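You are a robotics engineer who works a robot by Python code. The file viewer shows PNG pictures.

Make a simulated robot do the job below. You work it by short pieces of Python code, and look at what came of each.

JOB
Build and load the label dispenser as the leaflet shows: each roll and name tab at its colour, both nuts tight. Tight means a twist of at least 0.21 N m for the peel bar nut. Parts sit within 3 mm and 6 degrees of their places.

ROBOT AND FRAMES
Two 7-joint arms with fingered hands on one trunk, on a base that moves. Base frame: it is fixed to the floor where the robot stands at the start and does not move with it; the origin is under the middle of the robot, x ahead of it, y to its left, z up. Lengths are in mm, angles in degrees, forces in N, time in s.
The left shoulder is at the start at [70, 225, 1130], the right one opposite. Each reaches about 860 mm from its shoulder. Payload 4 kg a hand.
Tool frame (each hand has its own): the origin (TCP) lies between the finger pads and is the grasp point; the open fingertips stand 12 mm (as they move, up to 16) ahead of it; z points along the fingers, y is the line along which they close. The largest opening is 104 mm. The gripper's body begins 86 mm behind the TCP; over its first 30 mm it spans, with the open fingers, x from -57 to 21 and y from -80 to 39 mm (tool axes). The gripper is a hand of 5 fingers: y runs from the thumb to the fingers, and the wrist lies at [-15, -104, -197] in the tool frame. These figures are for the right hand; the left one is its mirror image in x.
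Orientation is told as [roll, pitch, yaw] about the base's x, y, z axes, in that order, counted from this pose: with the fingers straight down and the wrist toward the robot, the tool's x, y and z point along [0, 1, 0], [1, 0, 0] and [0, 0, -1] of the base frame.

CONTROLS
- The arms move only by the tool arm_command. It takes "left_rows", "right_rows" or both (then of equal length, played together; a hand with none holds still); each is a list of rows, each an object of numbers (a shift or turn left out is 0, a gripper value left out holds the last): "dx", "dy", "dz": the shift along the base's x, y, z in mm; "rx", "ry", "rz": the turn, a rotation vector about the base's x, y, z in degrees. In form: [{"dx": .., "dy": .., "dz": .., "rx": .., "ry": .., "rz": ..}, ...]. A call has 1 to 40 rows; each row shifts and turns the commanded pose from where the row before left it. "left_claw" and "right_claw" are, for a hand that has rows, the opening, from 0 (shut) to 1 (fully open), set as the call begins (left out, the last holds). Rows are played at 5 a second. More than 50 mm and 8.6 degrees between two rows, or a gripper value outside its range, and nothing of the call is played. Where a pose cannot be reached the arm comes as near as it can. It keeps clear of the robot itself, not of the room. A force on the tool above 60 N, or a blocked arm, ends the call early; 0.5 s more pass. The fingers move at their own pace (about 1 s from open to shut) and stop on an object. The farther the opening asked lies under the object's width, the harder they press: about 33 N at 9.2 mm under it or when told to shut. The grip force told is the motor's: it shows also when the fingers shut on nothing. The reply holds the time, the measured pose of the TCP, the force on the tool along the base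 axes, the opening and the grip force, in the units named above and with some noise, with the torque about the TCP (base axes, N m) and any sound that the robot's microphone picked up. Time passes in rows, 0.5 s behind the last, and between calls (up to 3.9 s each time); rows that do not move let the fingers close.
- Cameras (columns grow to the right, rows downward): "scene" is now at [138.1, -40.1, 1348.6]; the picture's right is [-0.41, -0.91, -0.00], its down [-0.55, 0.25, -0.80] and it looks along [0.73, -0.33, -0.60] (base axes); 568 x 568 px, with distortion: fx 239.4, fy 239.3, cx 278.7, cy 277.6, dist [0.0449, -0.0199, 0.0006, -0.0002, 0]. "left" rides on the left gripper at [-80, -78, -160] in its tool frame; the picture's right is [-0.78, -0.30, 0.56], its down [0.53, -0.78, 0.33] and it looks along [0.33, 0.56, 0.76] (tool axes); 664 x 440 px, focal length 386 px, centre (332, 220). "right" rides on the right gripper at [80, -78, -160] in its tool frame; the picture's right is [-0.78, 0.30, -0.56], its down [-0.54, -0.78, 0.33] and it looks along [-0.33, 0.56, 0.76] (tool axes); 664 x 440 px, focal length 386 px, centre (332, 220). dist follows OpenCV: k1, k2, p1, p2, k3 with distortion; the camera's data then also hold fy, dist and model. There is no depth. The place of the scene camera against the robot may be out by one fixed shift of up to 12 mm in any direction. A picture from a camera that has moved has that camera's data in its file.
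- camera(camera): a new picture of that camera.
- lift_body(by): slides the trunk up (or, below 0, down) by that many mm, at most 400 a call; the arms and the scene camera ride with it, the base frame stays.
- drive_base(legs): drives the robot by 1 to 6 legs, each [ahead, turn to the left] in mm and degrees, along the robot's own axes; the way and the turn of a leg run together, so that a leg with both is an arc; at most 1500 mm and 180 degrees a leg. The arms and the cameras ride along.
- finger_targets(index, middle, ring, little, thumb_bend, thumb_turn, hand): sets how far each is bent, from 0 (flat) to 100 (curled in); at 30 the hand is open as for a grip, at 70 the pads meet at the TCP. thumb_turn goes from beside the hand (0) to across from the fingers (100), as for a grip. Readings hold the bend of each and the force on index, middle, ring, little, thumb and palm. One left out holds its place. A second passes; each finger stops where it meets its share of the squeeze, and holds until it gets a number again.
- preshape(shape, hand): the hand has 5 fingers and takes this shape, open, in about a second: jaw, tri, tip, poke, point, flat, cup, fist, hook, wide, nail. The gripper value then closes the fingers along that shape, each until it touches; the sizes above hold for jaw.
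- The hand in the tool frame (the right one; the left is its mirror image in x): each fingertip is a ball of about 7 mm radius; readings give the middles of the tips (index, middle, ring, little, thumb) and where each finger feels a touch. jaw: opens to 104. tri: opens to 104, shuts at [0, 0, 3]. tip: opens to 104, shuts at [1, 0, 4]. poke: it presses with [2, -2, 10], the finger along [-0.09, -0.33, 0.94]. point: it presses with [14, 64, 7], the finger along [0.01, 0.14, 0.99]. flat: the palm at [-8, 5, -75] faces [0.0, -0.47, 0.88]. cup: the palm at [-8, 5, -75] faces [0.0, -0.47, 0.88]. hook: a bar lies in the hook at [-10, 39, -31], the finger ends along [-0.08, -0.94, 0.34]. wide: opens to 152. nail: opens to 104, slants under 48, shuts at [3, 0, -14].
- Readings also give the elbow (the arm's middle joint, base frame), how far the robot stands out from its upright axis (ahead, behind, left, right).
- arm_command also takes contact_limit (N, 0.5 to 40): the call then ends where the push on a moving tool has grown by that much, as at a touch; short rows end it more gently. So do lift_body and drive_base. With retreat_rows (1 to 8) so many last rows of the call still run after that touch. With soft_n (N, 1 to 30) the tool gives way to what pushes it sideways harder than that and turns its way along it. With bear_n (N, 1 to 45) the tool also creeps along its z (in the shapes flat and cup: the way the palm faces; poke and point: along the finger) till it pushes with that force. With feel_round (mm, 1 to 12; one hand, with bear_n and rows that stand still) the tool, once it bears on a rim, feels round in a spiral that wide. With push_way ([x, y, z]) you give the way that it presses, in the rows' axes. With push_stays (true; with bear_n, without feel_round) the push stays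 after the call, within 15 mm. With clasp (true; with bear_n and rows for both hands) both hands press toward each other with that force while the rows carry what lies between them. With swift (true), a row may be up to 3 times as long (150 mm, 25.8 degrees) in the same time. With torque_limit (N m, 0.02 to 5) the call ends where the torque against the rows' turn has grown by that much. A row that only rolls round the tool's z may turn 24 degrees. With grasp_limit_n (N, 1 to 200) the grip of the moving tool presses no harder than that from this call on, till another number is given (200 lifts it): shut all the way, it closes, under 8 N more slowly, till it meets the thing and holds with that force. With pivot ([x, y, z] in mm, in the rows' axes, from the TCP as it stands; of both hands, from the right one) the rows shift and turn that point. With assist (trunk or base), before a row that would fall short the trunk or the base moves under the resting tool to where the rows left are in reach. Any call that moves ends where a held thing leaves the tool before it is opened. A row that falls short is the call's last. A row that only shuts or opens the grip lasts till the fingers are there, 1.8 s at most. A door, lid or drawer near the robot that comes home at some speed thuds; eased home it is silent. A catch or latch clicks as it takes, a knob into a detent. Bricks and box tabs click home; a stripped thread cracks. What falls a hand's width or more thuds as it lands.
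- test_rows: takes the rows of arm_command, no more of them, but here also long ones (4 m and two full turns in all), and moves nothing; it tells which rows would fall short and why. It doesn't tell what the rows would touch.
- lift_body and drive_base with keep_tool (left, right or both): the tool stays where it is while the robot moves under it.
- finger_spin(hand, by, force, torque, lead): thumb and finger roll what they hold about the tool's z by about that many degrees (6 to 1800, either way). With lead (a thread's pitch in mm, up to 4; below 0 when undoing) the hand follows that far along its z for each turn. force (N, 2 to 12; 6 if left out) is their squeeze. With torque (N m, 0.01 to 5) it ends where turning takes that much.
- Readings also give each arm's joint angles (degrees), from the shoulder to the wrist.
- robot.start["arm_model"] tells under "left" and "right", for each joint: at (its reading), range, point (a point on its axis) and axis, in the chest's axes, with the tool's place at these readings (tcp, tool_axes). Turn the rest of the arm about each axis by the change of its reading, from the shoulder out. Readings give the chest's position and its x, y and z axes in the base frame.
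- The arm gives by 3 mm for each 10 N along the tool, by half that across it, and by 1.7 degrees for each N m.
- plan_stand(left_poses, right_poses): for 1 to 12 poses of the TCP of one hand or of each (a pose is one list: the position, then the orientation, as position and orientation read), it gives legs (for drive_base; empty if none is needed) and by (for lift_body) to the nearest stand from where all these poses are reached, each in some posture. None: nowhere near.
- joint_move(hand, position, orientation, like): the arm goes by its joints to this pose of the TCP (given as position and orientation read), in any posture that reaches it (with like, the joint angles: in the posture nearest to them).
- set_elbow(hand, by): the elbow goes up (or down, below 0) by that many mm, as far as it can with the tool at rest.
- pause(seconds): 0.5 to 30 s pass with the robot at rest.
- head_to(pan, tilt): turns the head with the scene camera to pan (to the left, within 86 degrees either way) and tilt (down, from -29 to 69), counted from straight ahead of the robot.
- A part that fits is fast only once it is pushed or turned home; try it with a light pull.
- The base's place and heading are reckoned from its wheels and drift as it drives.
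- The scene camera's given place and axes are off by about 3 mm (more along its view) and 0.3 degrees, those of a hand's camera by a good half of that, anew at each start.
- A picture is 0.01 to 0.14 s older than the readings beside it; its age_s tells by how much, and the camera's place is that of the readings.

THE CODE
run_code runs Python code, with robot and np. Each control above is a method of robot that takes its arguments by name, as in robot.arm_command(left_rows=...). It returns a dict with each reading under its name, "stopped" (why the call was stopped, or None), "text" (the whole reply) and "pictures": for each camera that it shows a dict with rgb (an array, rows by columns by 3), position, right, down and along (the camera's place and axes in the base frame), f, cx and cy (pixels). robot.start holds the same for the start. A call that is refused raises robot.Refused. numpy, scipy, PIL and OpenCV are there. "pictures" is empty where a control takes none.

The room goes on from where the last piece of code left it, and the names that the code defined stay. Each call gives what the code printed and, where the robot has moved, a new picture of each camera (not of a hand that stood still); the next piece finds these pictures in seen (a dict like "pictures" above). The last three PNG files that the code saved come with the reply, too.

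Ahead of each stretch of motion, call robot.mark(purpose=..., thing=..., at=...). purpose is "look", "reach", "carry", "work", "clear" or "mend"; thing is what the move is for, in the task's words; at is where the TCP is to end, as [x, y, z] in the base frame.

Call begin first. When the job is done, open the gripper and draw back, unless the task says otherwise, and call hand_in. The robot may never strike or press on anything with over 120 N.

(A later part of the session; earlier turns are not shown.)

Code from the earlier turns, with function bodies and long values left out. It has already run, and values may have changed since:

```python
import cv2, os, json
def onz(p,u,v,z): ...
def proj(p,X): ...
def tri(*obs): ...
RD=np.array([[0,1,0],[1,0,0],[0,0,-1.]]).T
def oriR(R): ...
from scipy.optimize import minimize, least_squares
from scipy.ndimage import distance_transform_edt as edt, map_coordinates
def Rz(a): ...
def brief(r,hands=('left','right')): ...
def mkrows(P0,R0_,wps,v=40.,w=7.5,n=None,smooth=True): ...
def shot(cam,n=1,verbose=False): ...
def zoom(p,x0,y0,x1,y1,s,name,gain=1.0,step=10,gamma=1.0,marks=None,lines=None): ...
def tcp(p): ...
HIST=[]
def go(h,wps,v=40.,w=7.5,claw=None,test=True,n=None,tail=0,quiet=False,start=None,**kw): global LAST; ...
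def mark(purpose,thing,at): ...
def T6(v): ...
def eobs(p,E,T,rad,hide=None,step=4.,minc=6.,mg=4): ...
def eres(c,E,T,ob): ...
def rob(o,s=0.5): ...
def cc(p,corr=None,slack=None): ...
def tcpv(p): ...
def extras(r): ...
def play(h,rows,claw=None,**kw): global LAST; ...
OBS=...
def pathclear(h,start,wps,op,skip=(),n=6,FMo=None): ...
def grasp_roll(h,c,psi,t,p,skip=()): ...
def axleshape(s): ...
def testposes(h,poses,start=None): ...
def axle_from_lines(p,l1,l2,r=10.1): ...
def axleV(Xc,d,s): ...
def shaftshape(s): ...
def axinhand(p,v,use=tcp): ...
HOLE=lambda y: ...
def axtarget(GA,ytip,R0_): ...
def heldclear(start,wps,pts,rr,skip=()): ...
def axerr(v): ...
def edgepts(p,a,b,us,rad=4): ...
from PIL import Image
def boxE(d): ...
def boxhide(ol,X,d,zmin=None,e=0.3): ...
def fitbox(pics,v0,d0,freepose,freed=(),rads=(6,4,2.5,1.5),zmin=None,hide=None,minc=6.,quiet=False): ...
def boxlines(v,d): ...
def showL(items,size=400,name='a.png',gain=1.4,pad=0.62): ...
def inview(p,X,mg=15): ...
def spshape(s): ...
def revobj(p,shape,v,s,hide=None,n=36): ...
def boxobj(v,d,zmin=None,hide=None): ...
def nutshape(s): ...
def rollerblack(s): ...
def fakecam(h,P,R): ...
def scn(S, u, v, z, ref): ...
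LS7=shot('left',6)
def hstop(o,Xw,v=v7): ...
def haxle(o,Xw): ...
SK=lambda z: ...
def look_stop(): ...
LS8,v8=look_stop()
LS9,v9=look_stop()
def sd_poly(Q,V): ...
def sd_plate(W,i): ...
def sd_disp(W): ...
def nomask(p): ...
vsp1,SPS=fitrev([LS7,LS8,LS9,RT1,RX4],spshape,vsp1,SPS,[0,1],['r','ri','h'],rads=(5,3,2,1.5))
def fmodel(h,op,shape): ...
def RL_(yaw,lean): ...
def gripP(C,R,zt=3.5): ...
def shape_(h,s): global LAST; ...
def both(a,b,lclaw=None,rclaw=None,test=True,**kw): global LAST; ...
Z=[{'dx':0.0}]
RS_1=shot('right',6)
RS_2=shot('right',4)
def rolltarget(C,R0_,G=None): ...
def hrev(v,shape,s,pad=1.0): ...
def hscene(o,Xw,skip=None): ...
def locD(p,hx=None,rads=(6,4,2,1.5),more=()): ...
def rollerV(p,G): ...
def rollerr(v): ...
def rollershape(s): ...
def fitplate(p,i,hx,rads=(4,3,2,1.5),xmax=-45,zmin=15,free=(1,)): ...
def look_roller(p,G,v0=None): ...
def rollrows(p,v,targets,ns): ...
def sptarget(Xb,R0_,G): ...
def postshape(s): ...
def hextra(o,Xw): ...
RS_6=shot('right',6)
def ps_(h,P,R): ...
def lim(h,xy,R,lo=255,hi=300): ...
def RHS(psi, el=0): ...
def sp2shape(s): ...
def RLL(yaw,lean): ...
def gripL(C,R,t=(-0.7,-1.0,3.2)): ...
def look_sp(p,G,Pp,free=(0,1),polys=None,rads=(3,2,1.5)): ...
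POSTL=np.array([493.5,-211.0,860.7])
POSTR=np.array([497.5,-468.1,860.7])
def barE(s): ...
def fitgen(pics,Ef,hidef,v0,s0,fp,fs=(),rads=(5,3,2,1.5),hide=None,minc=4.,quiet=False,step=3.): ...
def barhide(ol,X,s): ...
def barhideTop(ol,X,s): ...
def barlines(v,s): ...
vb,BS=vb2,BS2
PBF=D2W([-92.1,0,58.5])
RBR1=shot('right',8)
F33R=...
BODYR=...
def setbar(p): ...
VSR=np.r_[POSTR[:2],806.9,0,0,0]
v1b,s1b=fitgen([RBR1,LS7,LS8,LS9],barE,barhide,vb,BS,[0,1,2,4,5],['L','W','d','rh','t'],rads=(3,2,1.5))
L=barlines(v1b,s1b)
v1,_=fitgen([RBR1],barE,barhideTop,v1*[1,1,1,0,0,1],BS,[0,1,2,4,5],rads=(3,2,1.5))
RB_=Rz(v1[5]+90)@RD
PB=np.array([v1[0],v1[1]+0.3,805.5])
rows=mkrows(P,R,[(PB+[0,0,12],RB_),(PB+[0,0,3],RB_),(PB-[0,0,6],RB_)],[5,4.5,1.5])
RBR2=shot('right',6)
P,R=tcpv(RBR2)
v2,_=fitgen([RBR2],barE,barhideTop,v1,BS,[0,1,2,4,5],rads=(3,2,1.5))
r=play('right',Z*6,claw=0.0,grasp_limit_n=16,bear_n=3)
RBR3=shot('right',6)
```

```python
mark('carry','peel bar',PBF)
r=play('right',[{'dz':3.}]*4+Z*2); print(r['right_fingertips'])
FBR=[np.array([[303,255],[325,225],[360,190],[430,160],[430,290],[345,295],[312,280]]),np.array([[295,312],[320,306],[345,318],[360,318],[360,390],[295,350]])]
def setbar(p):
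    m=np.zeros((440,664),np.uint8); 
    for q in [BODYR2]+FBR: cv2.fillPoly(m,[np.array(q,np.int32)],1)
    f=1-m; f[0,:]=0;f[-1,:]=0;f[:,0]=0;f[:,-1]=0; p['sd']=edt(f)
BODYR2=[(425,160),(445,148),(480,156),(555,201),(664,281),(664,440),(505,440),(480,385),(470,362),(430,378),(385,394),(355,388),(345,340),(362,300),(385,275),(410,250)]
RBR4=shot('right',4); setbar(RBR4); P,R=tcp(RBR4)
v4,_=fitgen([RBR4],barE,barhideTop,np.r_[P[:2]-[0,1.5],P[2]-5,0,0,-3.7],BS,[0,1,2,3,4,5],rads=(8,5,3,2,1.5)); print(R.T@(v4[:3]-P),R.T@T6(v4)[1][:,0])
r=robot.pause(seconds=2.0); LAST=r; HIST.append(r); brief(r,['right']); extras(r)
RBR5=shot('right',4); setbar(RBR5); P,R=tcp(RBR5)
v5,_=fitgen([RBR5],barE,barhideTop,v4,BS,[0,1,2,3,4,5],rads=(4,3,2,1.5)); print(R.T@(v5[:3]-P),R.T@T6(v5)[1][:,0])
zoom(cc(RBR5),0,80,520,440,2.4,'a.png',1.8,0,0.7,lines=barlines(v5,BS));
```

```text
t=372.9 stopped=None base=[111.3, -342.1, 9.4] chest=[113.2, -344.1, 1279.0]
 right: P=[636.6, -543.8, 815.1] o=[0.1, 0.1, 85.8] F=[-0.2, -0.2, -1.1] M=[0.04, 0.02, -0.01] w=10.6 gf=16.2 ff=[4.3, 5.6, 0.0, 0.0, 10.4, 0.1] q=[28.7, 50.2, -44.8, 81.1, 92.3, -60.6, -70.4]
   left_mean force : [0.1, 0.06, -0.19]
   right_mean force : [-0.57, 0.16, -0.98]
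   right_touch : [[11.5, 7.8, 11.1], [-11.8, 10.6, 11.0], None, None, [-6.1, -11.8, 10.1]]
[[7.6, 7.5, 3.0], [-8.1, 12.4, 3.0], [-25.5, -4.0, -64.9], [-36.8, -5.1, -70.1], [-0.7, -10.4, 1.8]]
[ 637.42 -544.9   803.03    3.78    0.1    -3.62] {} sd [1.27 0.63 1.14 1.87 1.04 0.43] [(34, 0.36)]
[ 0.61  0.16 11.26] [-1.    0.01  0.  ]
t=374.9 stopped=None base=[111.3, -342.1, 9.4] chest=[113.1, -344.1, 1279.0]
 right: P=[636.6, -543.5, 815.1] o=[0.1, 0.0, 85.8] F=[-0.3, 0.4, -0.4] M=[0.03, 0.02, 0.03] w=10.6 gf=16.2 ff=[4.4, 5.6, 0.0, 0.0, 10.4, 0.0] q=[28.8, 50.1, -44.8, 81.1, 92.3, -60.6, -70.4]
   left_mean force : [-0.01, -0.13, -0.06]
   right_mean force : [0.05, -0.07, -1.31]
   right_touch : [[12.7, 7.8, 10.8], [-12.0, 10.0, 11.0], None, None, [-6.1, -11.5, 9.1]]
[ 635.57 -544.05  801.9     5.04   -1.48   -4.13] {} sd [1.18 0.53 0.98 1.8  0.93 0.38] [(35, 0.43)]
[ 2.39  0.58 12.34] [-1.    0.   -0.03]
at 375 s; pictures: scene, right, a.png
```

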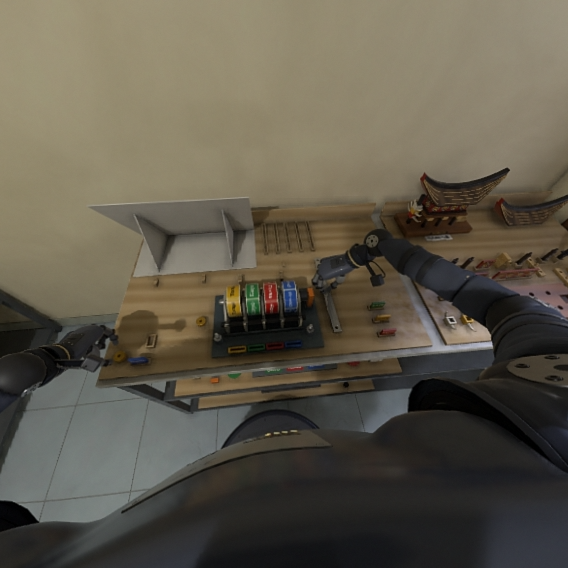

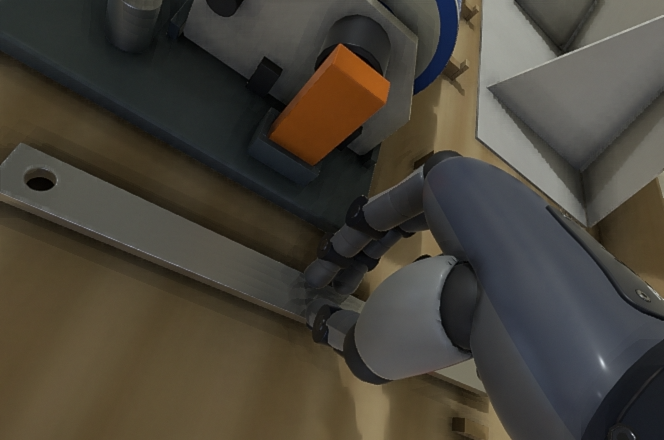

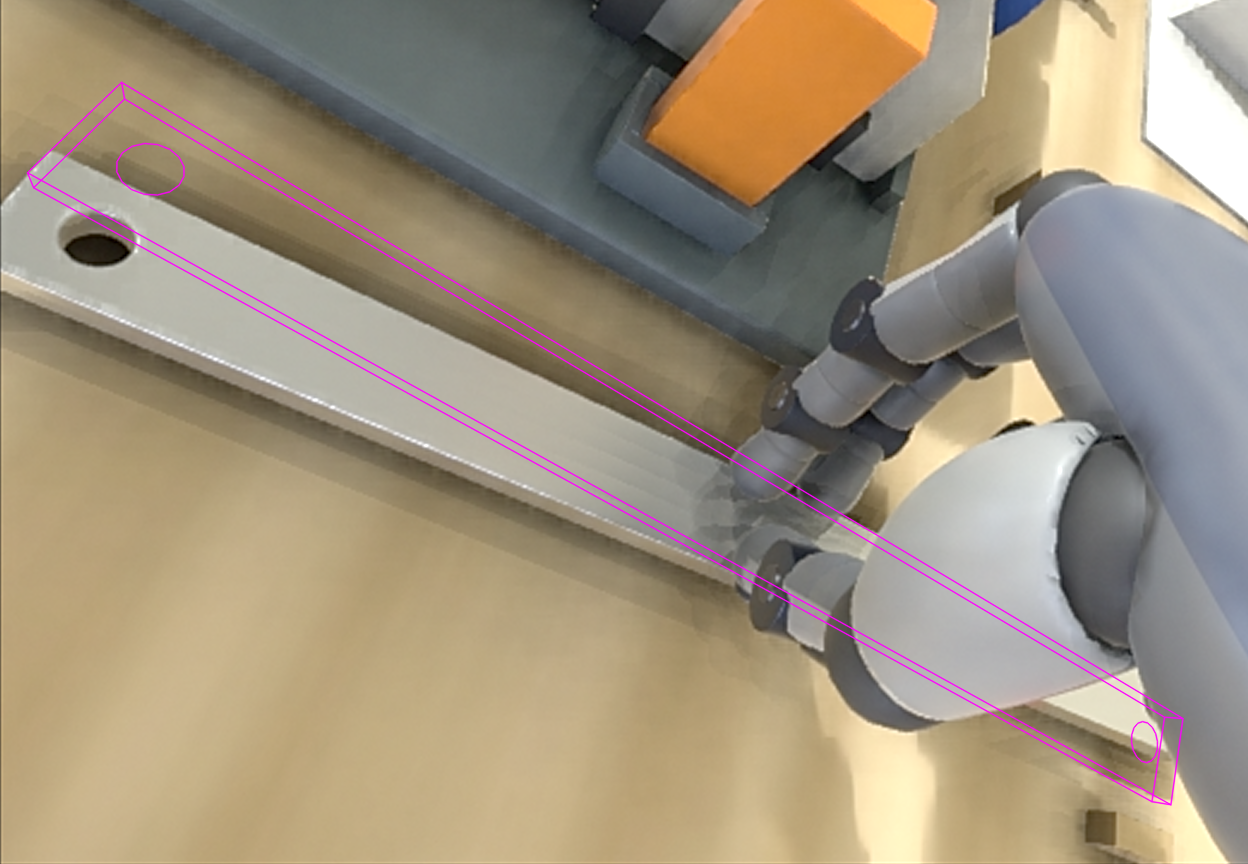

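```python
RBR5['slack']=RBR2['slack'].copy(); locD(RBR5,hextra,more=[revobj(RBR5,spshape,VSR,SPS)]); P,R=tcpv(RBR5); print(P)
Xh=onz(cc(RBR5),41,180,P[2]-10); d=np.r_[P[:2]-[0,1],Xh[2]]-Xh; yw=np.degrees(np.arctan2(d[1],d[0])); print(Xh,yw)
v5,_=fitgen([RBR5],barE,barhideTop,np.r_[Xh+d/np.linalg.norm(d)*128.1,0,0,yw],BS,[0,1,2,3,4,5],rads=(6,4,3,2,1.5)); print(R.T@(v5[:3]-P),R.T@T6(v5)[1][:,0])
Xb=tri((cc(LS9),416.8,40),(cc(RS_2),202,113),(cc(RS_6),225,63)); print(Xb)
vbk,dbk=fitbox([LS9,RS_2,RS_6,RS_1],[Xb[0][0],Xb[0][1],793,0,0,1],[18,8,Xb[0][2]-793],[0,1,5],[0,1,2],rads=(4,3,2,1.5),zmin=2,minc=4)
showL([(p,boxlines(vbk,dbk)) for p in (LS9,RS_2,RS_6)],name='b.png')
zoom(cc(RBR5),0,80,520,440,2.4,'a.png',1.8,0,0.7,lines=barlines(v5,BS));
```

```text
right n 211 med 0.31 slack [-1.08 -2.04 -0.15 -0.08 -0.06 -0.04]
[ 636.   -543.8   814.29]
[ 508.21 -551.74  804.29] 3.1110828744635715
[ 637.32 -548.4   809.61   -6.03   -0.06    2.38] {} sd [0.47 0.83 2.28 1.32 0.45 0.16] [(113, 0.1)]
[-1.66 -4.49  4.68] [-0.99  0.12 -0.  ]
(array([ 765.95, -575.37,  802.05]), [0.3, 0.3, 0.1])
[ 765.79 -575.59  793.      0.      0.      0.58] [22.14  7.84 10.23] sd [0.19 0.04 0.27 0.23 0.07 0.19] [(38, 0.12), (35, 0.18), (35, 0.18), (28, 1.13)]
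at 375 s; pictures: b.png, a.png
```

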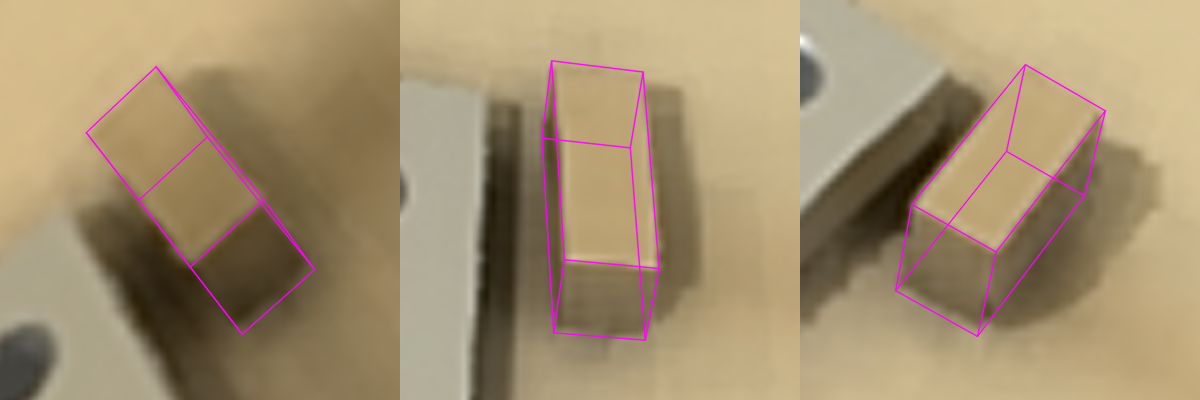

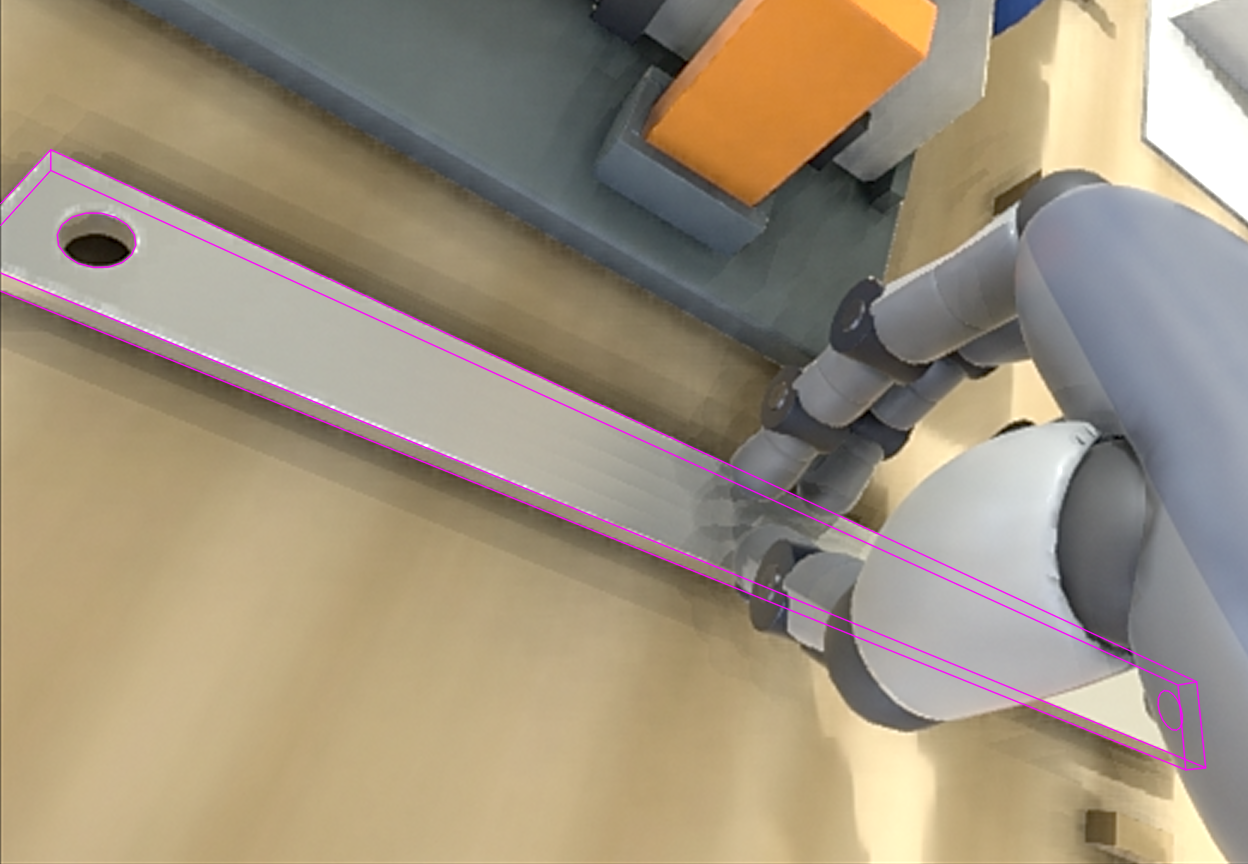

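```python
mark('mend','peel bar',[636,-580,805])
rows=[{'dz':4.,'ry':-0.7}]*2+[{'dy':-9.,'ry':-0.2}]*4+[{'dz':-2.}]*2+[{'dz':-1.2}]*6
r=play('right',rows,contact_limit=1.8); print(r['right_fingertips'])
RBR6=shot('right',6); S18=shot('scene',6)
zoom(S18,300,245,370,345,9,'b.png',1.3,0,0.8);
```

```text
t=378.8 stopped=stopped in row 13 (right hand): the force on the tool changed by as much as was asked; the commanded pose now lies on the row's line, as far along as the tool got base=[111.3, -342.1, 9.4] chest=[113.1, -344.1, 1279.0]
 right: P=[637.6, -579.5, 814.8] o=[-2.1, 0.1, 85.7] F=[1.0, -0.4, -2.0] M=[0.0, 0.06, -0.02] w=10.5 gf=16.1 ff=[4.4, 5.4, 0.1, 0.0, 10.4, 0.1] q=[25.7, 53.7, -42.1, 81.0, 95.1, -59.6, -75.9]
   right_touch : [[12.0, 8.6, 10.9], [-13.2, 10.3, 11.1], None, None, [-6.3, -12.2, 9.7]]
   stopped in row 13 (right hand) : the force on the tool changed by as much as was asked; the commanded pose now lies on the row's line, as far along as the tool got
[[7.6, 7.5, 3.0], [-8.1, 12.4, 3.0], [-25.5, -4.0, -64.9], [-36.8, -5.1, -70.1], [-0.7, -10.4, 1.8]]
at 379 s; pictures: scene, right, b.png
```

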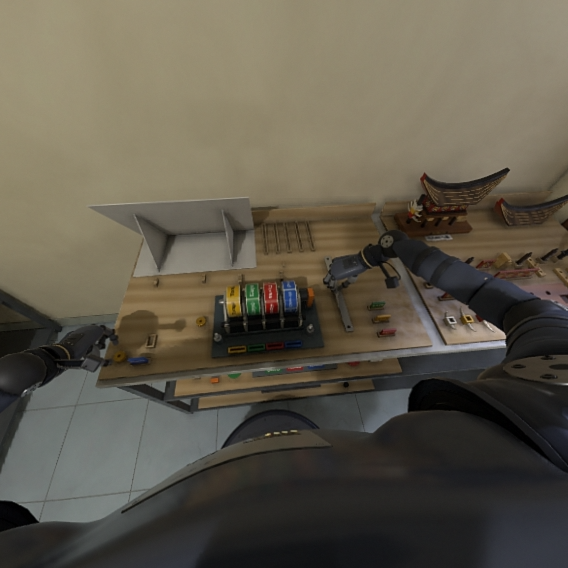

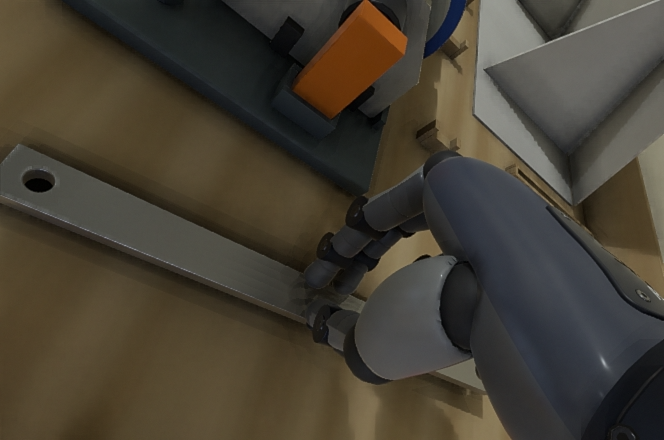

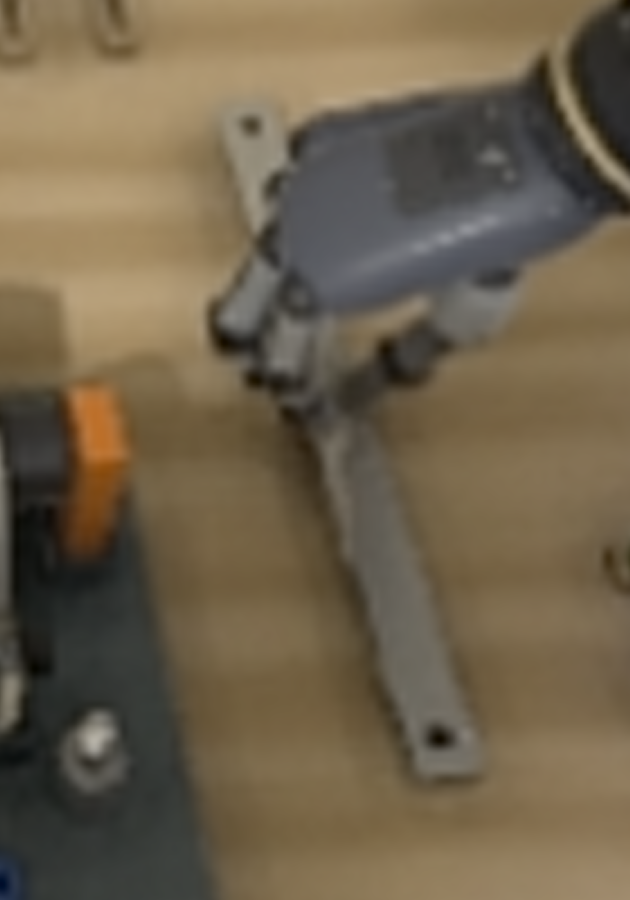

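```python
r=play('right',Z*3,claw=0.33)
RBR7=shot('right',8); FBR_=FBR; FBR=F33R; setbar(RBR7); FBR=FBR_; RBR7['slack']=RBR5['slack'].copy(); locD(RBR7,hextra); P,R=tcpv(RBR7); print(P,oriR(R))
v7,_=fitgen([RBR7],barE,barhideTop,[637,-581,804.3,0,-2.3,2.5],BS,[0,1,5],rads=(8,6,4,3,2,1.5)); print(R.T@(v7[:3]-P),R.T@T6(v7)[1][:,0])
v7b,_=fitgen([RBR7],barE,barhideTop,v7,BS,[0,1,2,4,5],rads=(3,2,1.5)); print(R.T@(v7b[:3]-P),R.T@T6(v7b)[1][:,0])
zoom(cc(RBR7),0,80,520,440,2.4,'a.png',1.8,0,0.7,lines=barlines(v7,BS));
```

```text
t=380.2 stopped=None base=[111.3, -342.1, 9.4] chest=[113.0, -344.0, 1279.0]
 right: P=[637.7, -579.5, 814.8] o=[-2.2, 0.1, 85.7] F=[0.4, 0.2, -0.4] M=[0.01, 0.0, -0.01] w=36.0 gf=0.0 ff=[0.0, 0.0, 0.0, 0.0, 0.0, 0.0] q=[25.7, 53.7, -42.1, 81.0, 95.1, -59.5, -75.9]
   left_mean force : [0.02, -0.2, -0.18]
   right_mean force : [0.06, 0.08, -0.46]
right n 167 med 0.29 slack [ 0.91 -2.76 -0.03 -0.09  0.02  0.03]
[ 636.29 -579.19  814.69] [-2.34  0.07 85.73]
[ 636.02 -580.95  804.3     0.     -2.3     1.59] {} sd [0.07 0.03 0.02] [(134, 0.13)]
[ 0.56 -1.76 10.38] [-0.99  0.1   0.  ]
[ 636.42 -580.81  803.96    0.     -1.56    1.86] {} sd [0.15 0.2  0.54 0.33 0.12] [(134, 0.1)]
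[ 0.18 -1.59 10.73] [-0.99  0.11  0.01]
at 380 s; pictures: scene, right, a.png
```

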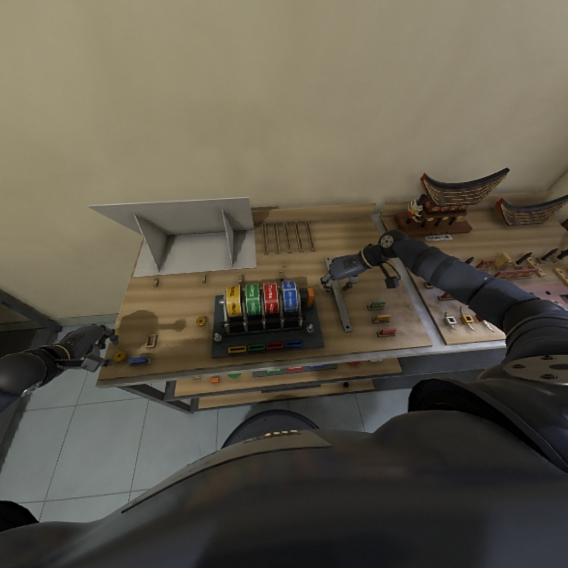

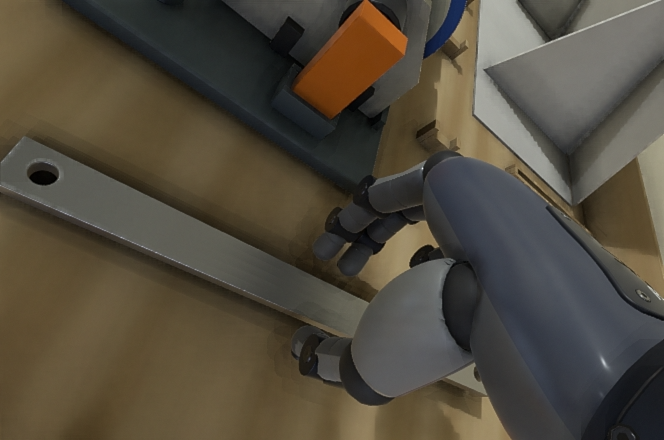

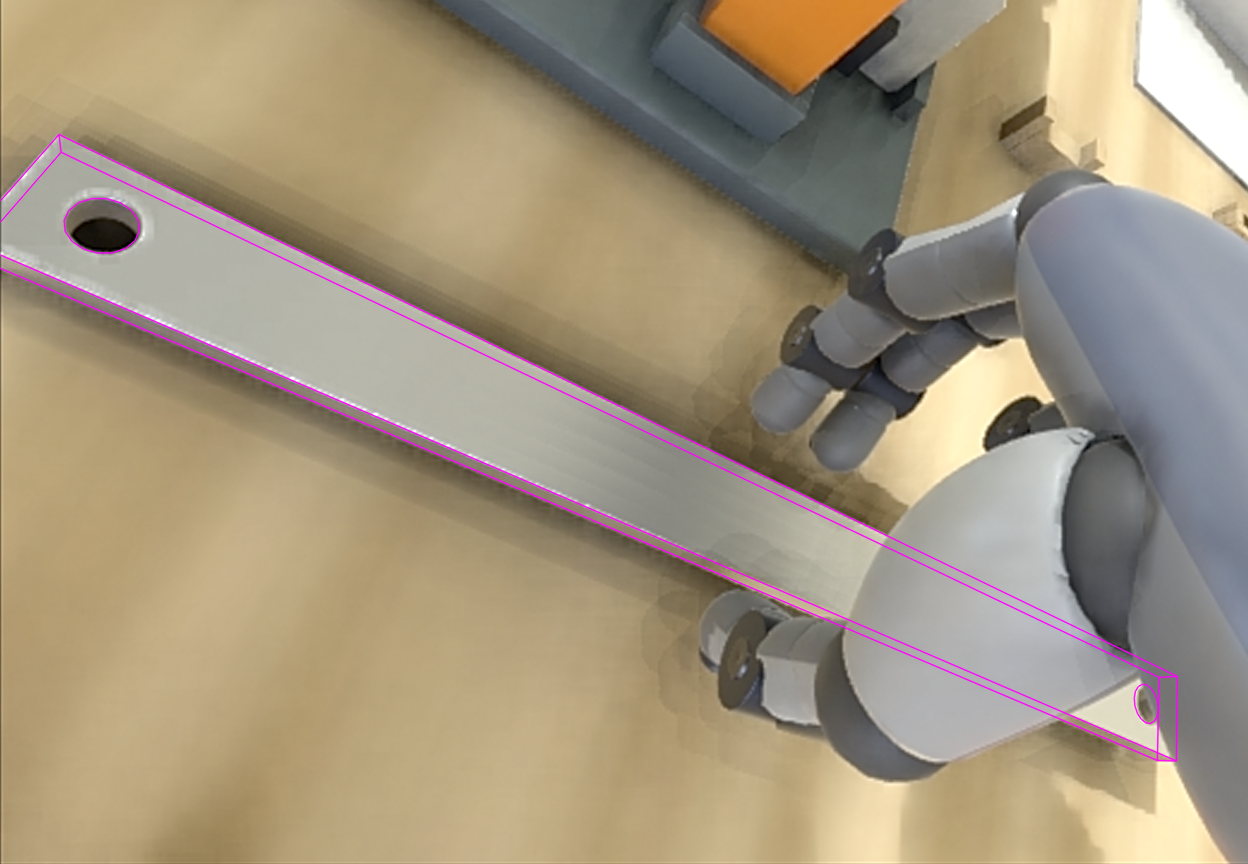

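```python
r=play('right',[{'dz':-3.4,'rz':2.0,'dy':-0.2,'dx':-0.05}]*3,contact_limit=2.5)
r=play('right',Z*5,claw=0.0,grasp_limit_n=16); print(r['right_fingertips'])
RBR8=shot('right',6)
zoom(cc(RBR8),230,180,430,400,4.5,'a.png',2.0,0,0.7);
```

```text
t=381.4 stopped=None base=[111.3, -342.1, 9.4] chest=[112.9, -344.0, 1279.0]
 right: P=[636.6, -578.9, 805.8] o=[-2.3, 0.0, 91.8] F=[-0.3, -0.1, -0.4] M=[-0.01, 0.02, 0.03] w=36.0 gf=0.0 ff=[0.0, 0.0, 0.1, 0.0, 0.0, 0.0] q=[27.3, 51.4, -42.8, 76.9, 96.1, -63.5, -83.4]
t=383.8 stopped=None base=[111.3, -342.1, 9.4] chest=[112.9, -344.0, 1279.0]
 right: P=[636.5, -579.2, 805.7] o=[-2.3, 0.0, 91.8] F=[-0.3, -0.5, 0.7] M=[0.03, 0.01, 0.0] w=16.6 gf=15.3 ff=[7.2, 7.3, 0.0, 0.0, 14.6, 0.1] q=[27.2, 51.5, -42.7, 76.9, 96.1, -63.5, -83.4]
   left_mean force : [-0.07, -0.04, 0.01]
   right_mean force : [-0.14, 0.18, 0.01]
   right_touch : [[8.4, 8.6, 3.4], [-8.8, 8.9, 3.6], None, None, [0.4, -13.4, 3.0]]
[[8.0, 12.5, 3.5], [-7.5, 14.3, 4.4], [-25.2, -6.5, -65.2], [-35.8, -7.3, -70.3], [0.1, -17.8, 3.6]]
at 384 s; pictures: scene, right, a.png
```

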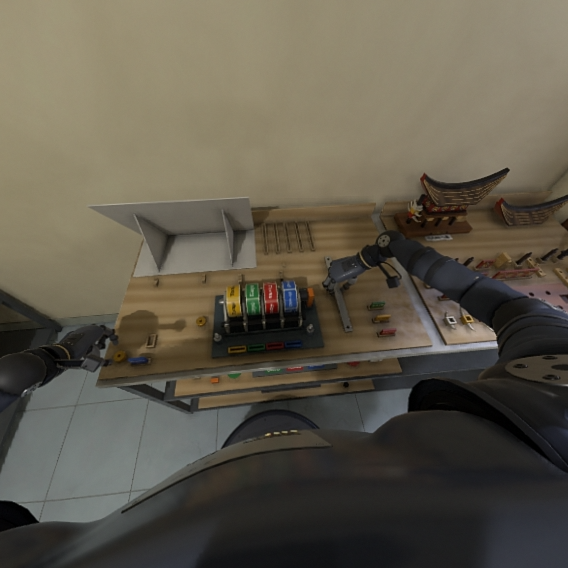

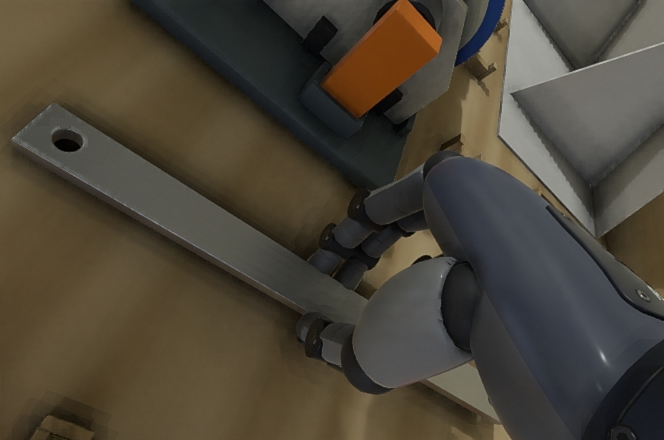

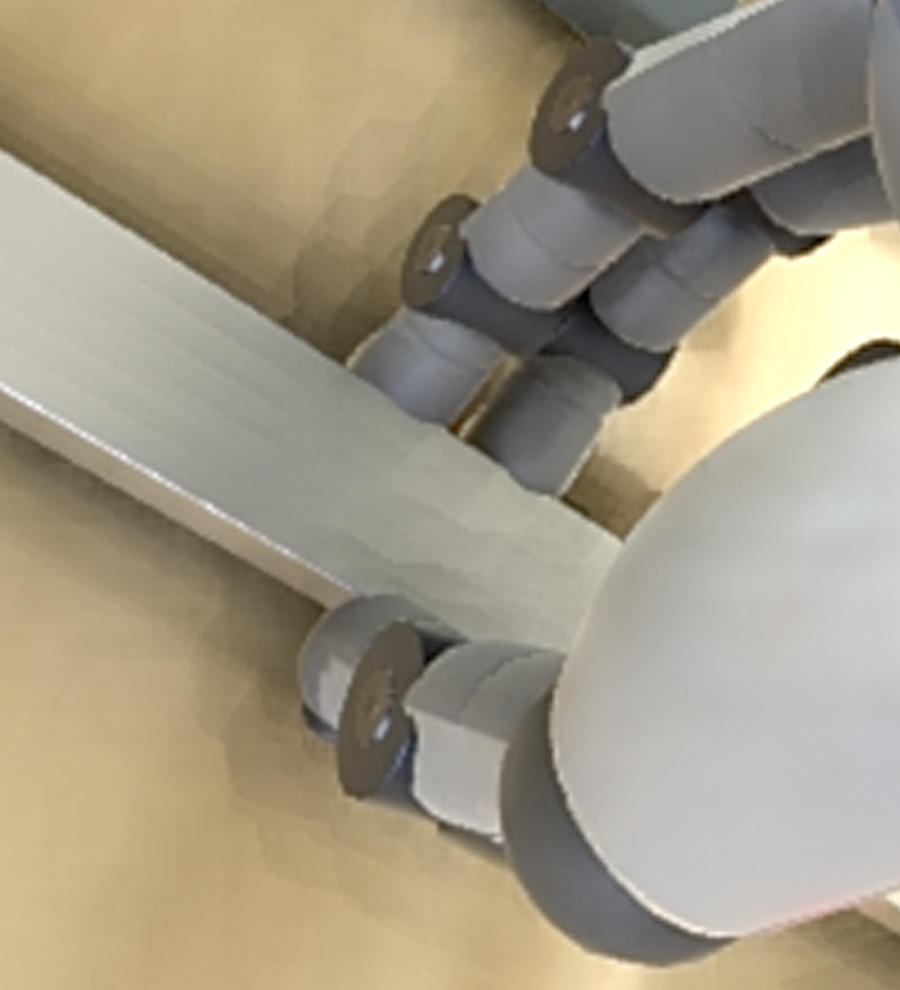

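```python
mark('carry','peel bar',PBF)
r=play('right',[{'dz':4.}]*2+[{'dz':8.}]*2)
RBR9=shot('right',6); setbar(RBR9); P,R=tcp(RBR9)
v9,_=fitgen([RBR9],barE,barhideTop,np.r_[P+R@np.array([0,-2.2,1.0]),0,-2.3,1.8],BS,[0,1,2,4,5],rads=(6,4,3,2,1.5)); T=T6(v9)
GB=(R.T@(T[0]-P),R.T@T[1]); print(GB[0],GB[1].round(3).tolist())
MIDP=(POSTL+POSTR)/2; byaw=np.degrees(np.arctan2(*(POSTR-POSTL)[[1,0]])); print(MIDP,byaw,np.linalg.norm(POSTR-POSTL))
def bartarget(C,yaw,G): 
    Rb=Rz(yaw); Rh=Rb@G[1].T; return np.array(C,float)-Rh@G[0],Rh
wr=[bartarget([625,-585,865],-4,GB),bartarget([570,-580,892],-30,GB),bartarget([505,-520,895],-66,GB),bartarget([488,-410,888],-86,GB),bartarget(MIDP+[-2,-4,20],byaw,GB),bartarget(MIDP+[0,0,12],byaw,GB)]
OBS.pop('bar',None)
pts=np.array([[x,y,-3] for x in np.arange(-138,139,6) for y in(-8,0,8)])@GB[1].T+GB[0]
FMb=np.vstack([fmodel('right',19,'tri'),np.c_[pts,np.full(len(pts),3.5)]])
print(pathclear('right',(P,R),wr[:-1],19,FMo=FMb,n=12),pathclear('right',wr[-2],wr[-1:],19,FMo=FMb),testposes('right',wr))
zoom(cc(RBR9),0,80,520,440,2.4,'a.png',1.8,0,0.7,lines=barlines(v9,BS));
```

```text
t=384.9 stopped=None base=[111.3, -342.1, 9.4] chest=[112.9, -344.1, 1279.0]
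 right: P=[636.6, -580.5, 828.3] o=[-2.3, 0.0, 91.8] F=[-0.1, 0.1, -1.8] M=[0.01, 0.0, 0.01] w=16.4 gf=16.0 ff=[7.5, 7.0, 0.0, 0.1, 14.5, 0.0] q=[27.7, 53.7, -41.9, 80.8, 96.3, -64.7, -80.3]
   right_touch : [[7.8, 9.1, 4.3], [-7.8, 9.2, 4.1], None, None, [-0.3, -12.6, 2.8]]
[ 635.18 -584.07  826.63    0.     -0.39    1.72] {} sd [0.18 0.29 0.67 0.38 0.16] [(126, 0.1)]
[-1.2  -1.98  1.48] [[-0.999, 0.001, -0.035], [0.001, 1.0, -0.0], [0.035, -0.0, -0.999]]
[ 495.5  -339.55  860.7 ] -89.1086556630798 257.131114414417
(12.4, 'pl2', 0, 4, np.float64(1.0)) (5.2, 'postL', 42, 0, np.float64(1.0)) every row is in reach
at 385 s; pictures: scene, right, a.png
```

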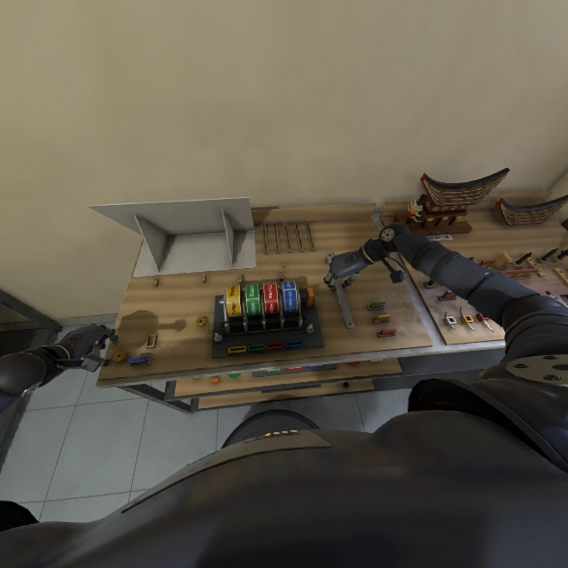

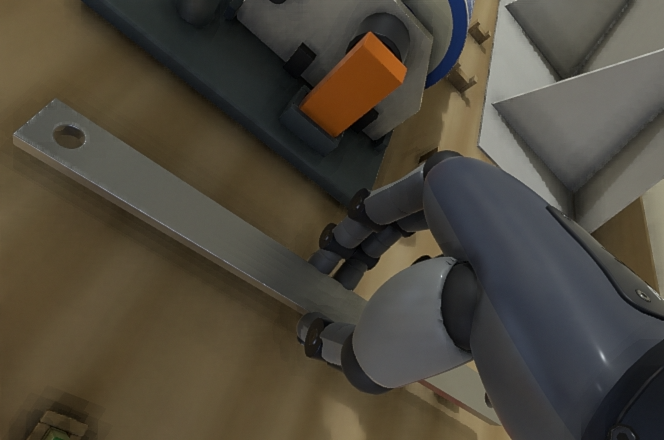

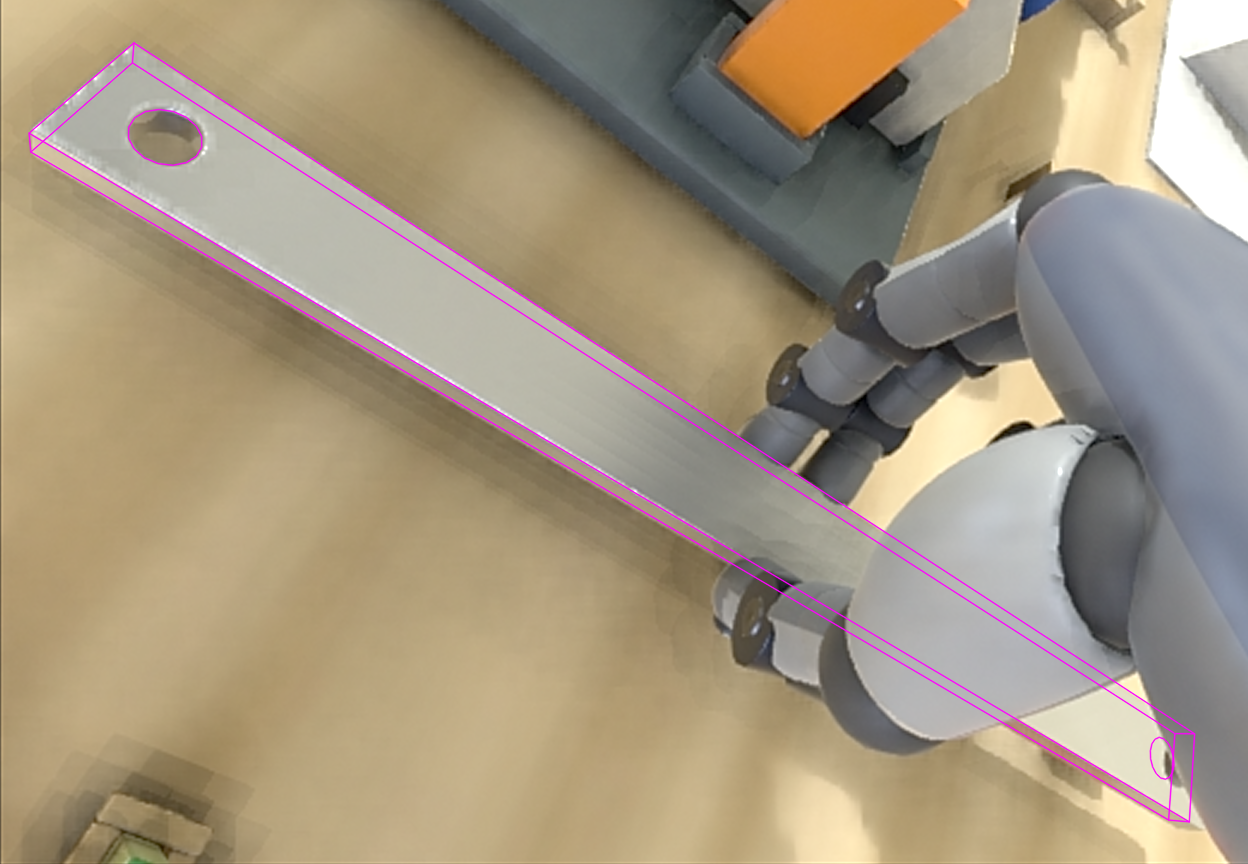

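```python
BODYR2=[(425,160),(445,148),(480,156),(555,201),(664,281),(664,440),(511,440),(498,413),(487,392),(477,372),(470,360),(430,376),(385,394),(355,388),(345,340),(362,300),(385,275),(410,250)]
setbar(RBR9); setbar(RBR8)
for ry in (-2.3,-3.5):
    v9,_=fitgen([RBR9],barE,barhide,np.r_[P+R@np.array([0,-2.2,1.0]),0,ry,1.8],BS,[0,1,5],rads=(5,3,2,1.5))
    v9,_=fitgen([RBR9],barE,barhide,v9,BS,[0,1,2,4,5],rads=(2,1.5),step=1.5); T=T6(v9); print(R.T@(T[0]-P),R.T@T[1][:,0])
L=barlines(v9,BS)
Image.fromarray(np.hstack([zoom(cc(RBR9),0,85,120,205,6,None,1.8,0,0.7,lines=L),zoom(cc(RBR9),405,320,525,440,6,None,1.8,0,0.7,lines=L)])).save('a.png')
```

```text
[ 633.72 -584.48  827.06    0.     -2.3     0.82] {} sd [0.07 0.03 0.02] [(197, 0.61)]
[ 635.52 -585.4   829.19    0.     -1.      1.43] {} sd [0.11 0.06 0.13 0.09 0.04] [(375, 0.33)]
[-1.61 -3.32 -1.06] [-1.   -0.    0.02]
[ 632.48 -583.36  827.06    0.     -3.5     1.13] {} sd [0.06 0.04 0.03] [(123, 0.48)]
[ 635.61 -580.36  820.02    0.      3.68    4.01] {} sd [0.11 0.21 0.47 0.28 0.12] [(267, 0.26)]
[-1.46  1.72  8.11] [-0.99  0.04  0.11]
at 385 s; pictures: a.png
```

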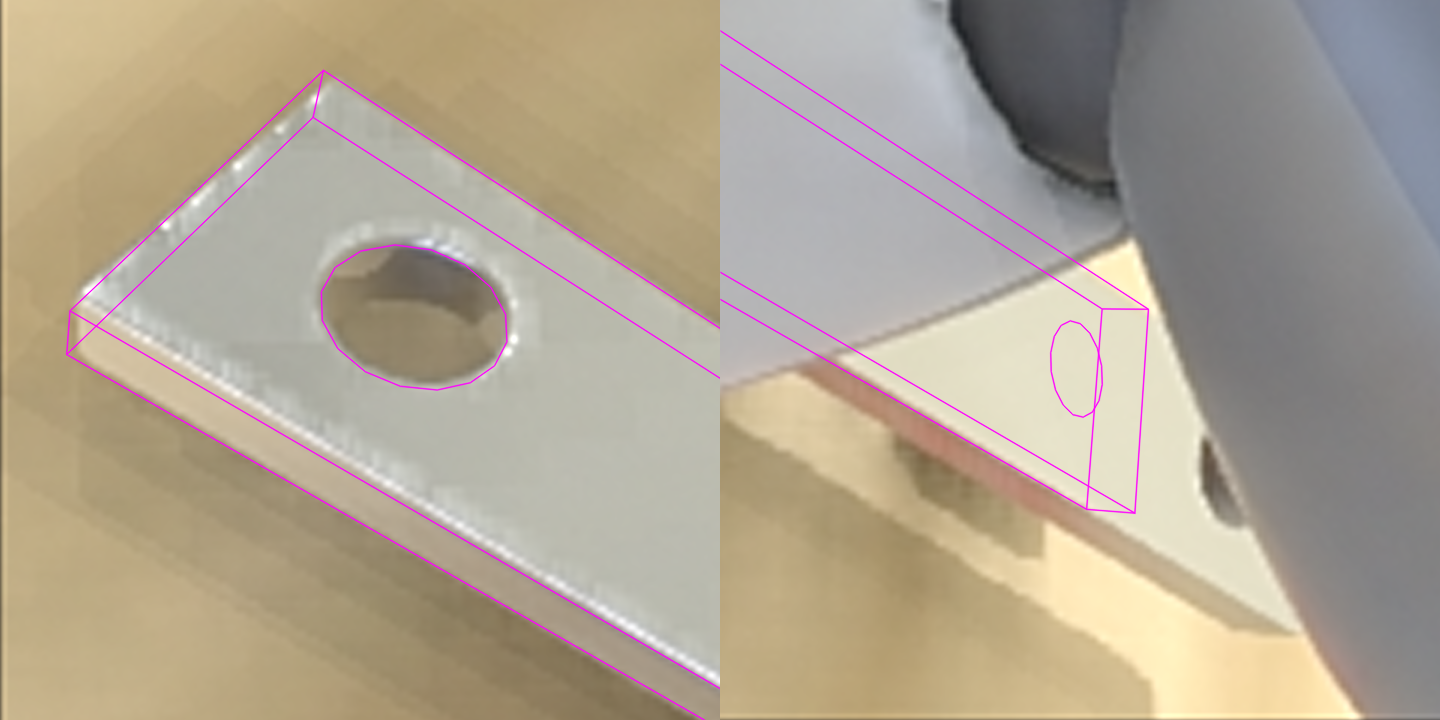

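```python
def fitbar(p,v0,pts,rads=(4,3,2,1.5),fp=(0,1,2,4,5),hide=None,prior=None):
    v=np.array(v0,float); c=cc(p); fp=list(fp); E_=barE(BS)
    def un(x): vv=v.copy(); vv[fp]=x; return vv
    def pres(vv):
        T=T6(vv); return np.concatenate([(proj(c,T[1]@np.array(X)+T[0])-np.array(uv))*w for X,uv,w in pts]+([prior(T)] if prior else [])+[np.zeros(0)])
    r=least_squares(lambda x:np.r_[pres(un(x)),(x-v[fp])*0.1],v[fp]); v=un(r.x)
    for rad in rads:
        T=T6(v); ob=eobs(p,E_,T,rad,lambda o,Xw,X:(X[:,2]<-0.5)|(hide(o,Xw) if hide else False),step=2.,minc=4,mg=2.5)
        r=least_squares(lambda x:np.r_[rob(eres(c,E_,T6(un(x)),ob),0.5),pres(un(x)),(x-v[fp])*0.05],v[fp]); v=un(r.x)
    print(v,len(ob[0]),np.median(np.abs(eres(c,E_,T6(v),ob))).round(2),pres(v).round(1)); return v
HN,HF=[-128.15,0,0],[128.15,0,0]
v9=fitbar(RBR9,np.r_[P+R@np.array([0,-2.2,1.0]),0,-2.3,1.8],[(HN,(69.0,136.8),3),(HF,(489.6,400),3)]); T=T6(v9)
GB=(R.T@(T[0]-P),R.T@T[1]); print(GB[0],GB[1][:,0].round(3).tolist())
L=barlines(v9,BS)
Image.fromarray(np.hstack([zoom(cc(RBR9),0,85,120,205,6,None,1.8,0,0.7,lines=L),zoom(cc(RBR9),405,320,525,440,6,None,1.8,0,0.7,lines=L)])).save('a.png')
```

```text
[ 635.03 -585.06  828.65    0.     -1.44    1.21] 189 0.13 [-0.7  0.2  0.8 -1.9]
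[-1.11 -2.96 -0.54] [-1.0, -0.008, 0.017]
at 385 s; pictures: a.png
```

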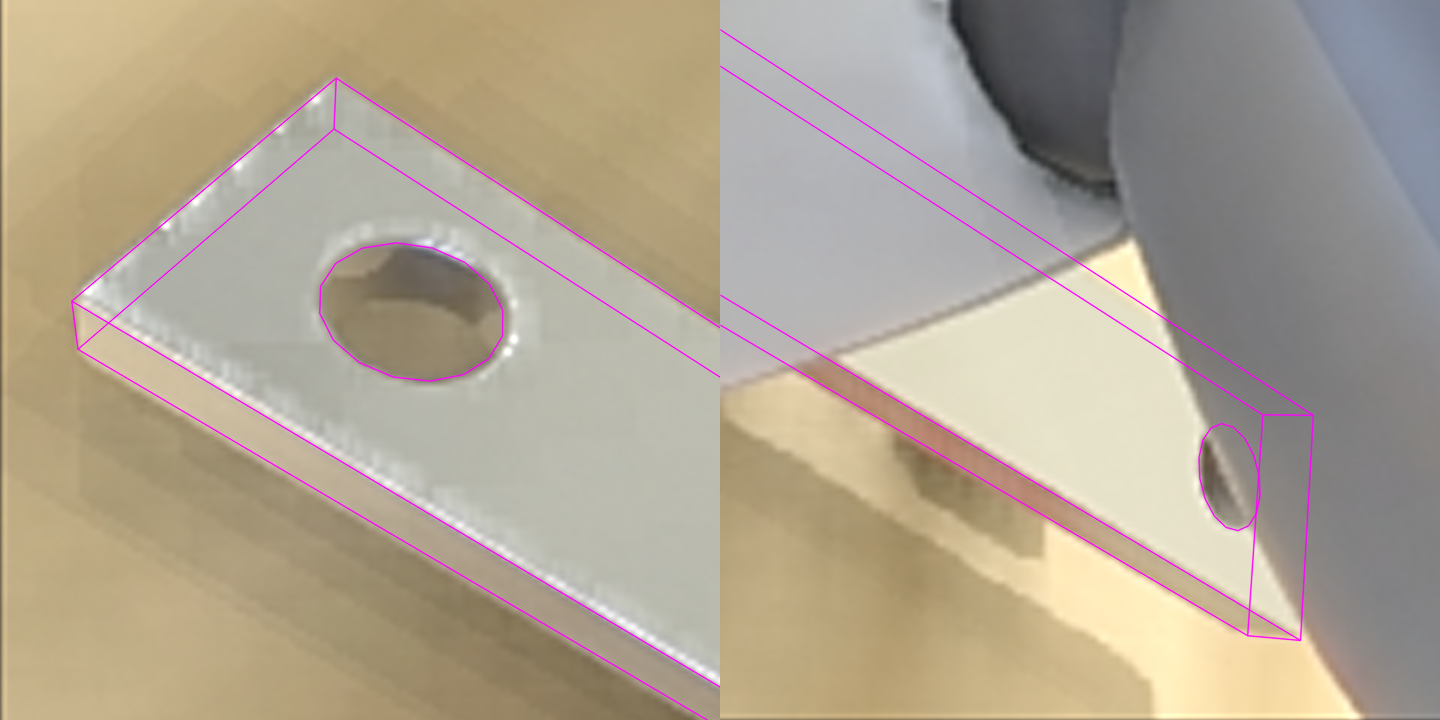

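```python
GB=(GB[0]+np.array([-0.3,0.5,0.8]),GB[1])
wr=[bartarget([625,-585,865],-4,GB),bartarget([570,-580,892],-30,GB),bartarget([505,-520,895],-66,GB),bartarget([488,-410,888],-86,GB),bartarget(MIDP+[-2,-6,21],byaw,GB),bartarget(MIDP+[0,0,14],byaw,GB)]
pts=np.array([[x,y,-3] for x in np.arange(-138,139,6) for y in(-8,0,8)])@GB[1].T+GB[0]
FMb=np.vstack([fmodel('right',19,'tri'),np.c_[pts,np.full(len(pts),3.5)]])
pc=pathclear('right',(P,R),wr,19,FMo=FMb,n=12); print(pc); assert pc[0]>5
r=go('right',wr,v=[14,24,28,28,22,5],w=6.5,start=(P,R))
RBRa=shot('right',8); S19=shot('scene',12)
zoom(S19,205,305,325,360,11,'b.png',1.5,5,0.75);
Image.fromarray(np.hstack([zoom(cc(RBRa),0,85,120,205,6,None,1.8,10,0.7),zoom(cc(RBRa),405,320,525,440,6,None,1.8,10,0.7)])).save('a.png')
```

```text
(6.0, 'pl2', 6, 5, np.float64(1.0))
t=389.9 stopped=None base=[111.3, -342.1, 9.4] chest=[112.9, -343.8, 1278.6]
 right: P=[500.0, -337.1, 876.0] o=[-0.6, -0.1, 1.8] F=[-0.4, 0.2, -0.7] M=[0.01, 0.01, 0.01] w=14.9 gf=15.9 ff=[7.8, 6.8, 0.0, 0.1, 14.6, 0.0] q=[9.0, 16.5, -53.2, 123.3, -15.9, -97.5, 58.1]
  true [ 499.76 -337.37  875.09] [-0.8  -0.27  1.73] err [1.83 0.71 0.15]
   right_touch [[8.7, 9.1, 4.2], [-9.2, 9.0, 3.9], None, None, [1.4, -13.5, 3.2]]
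at 390 s; pictures: scene, right, b.png, a.png
```

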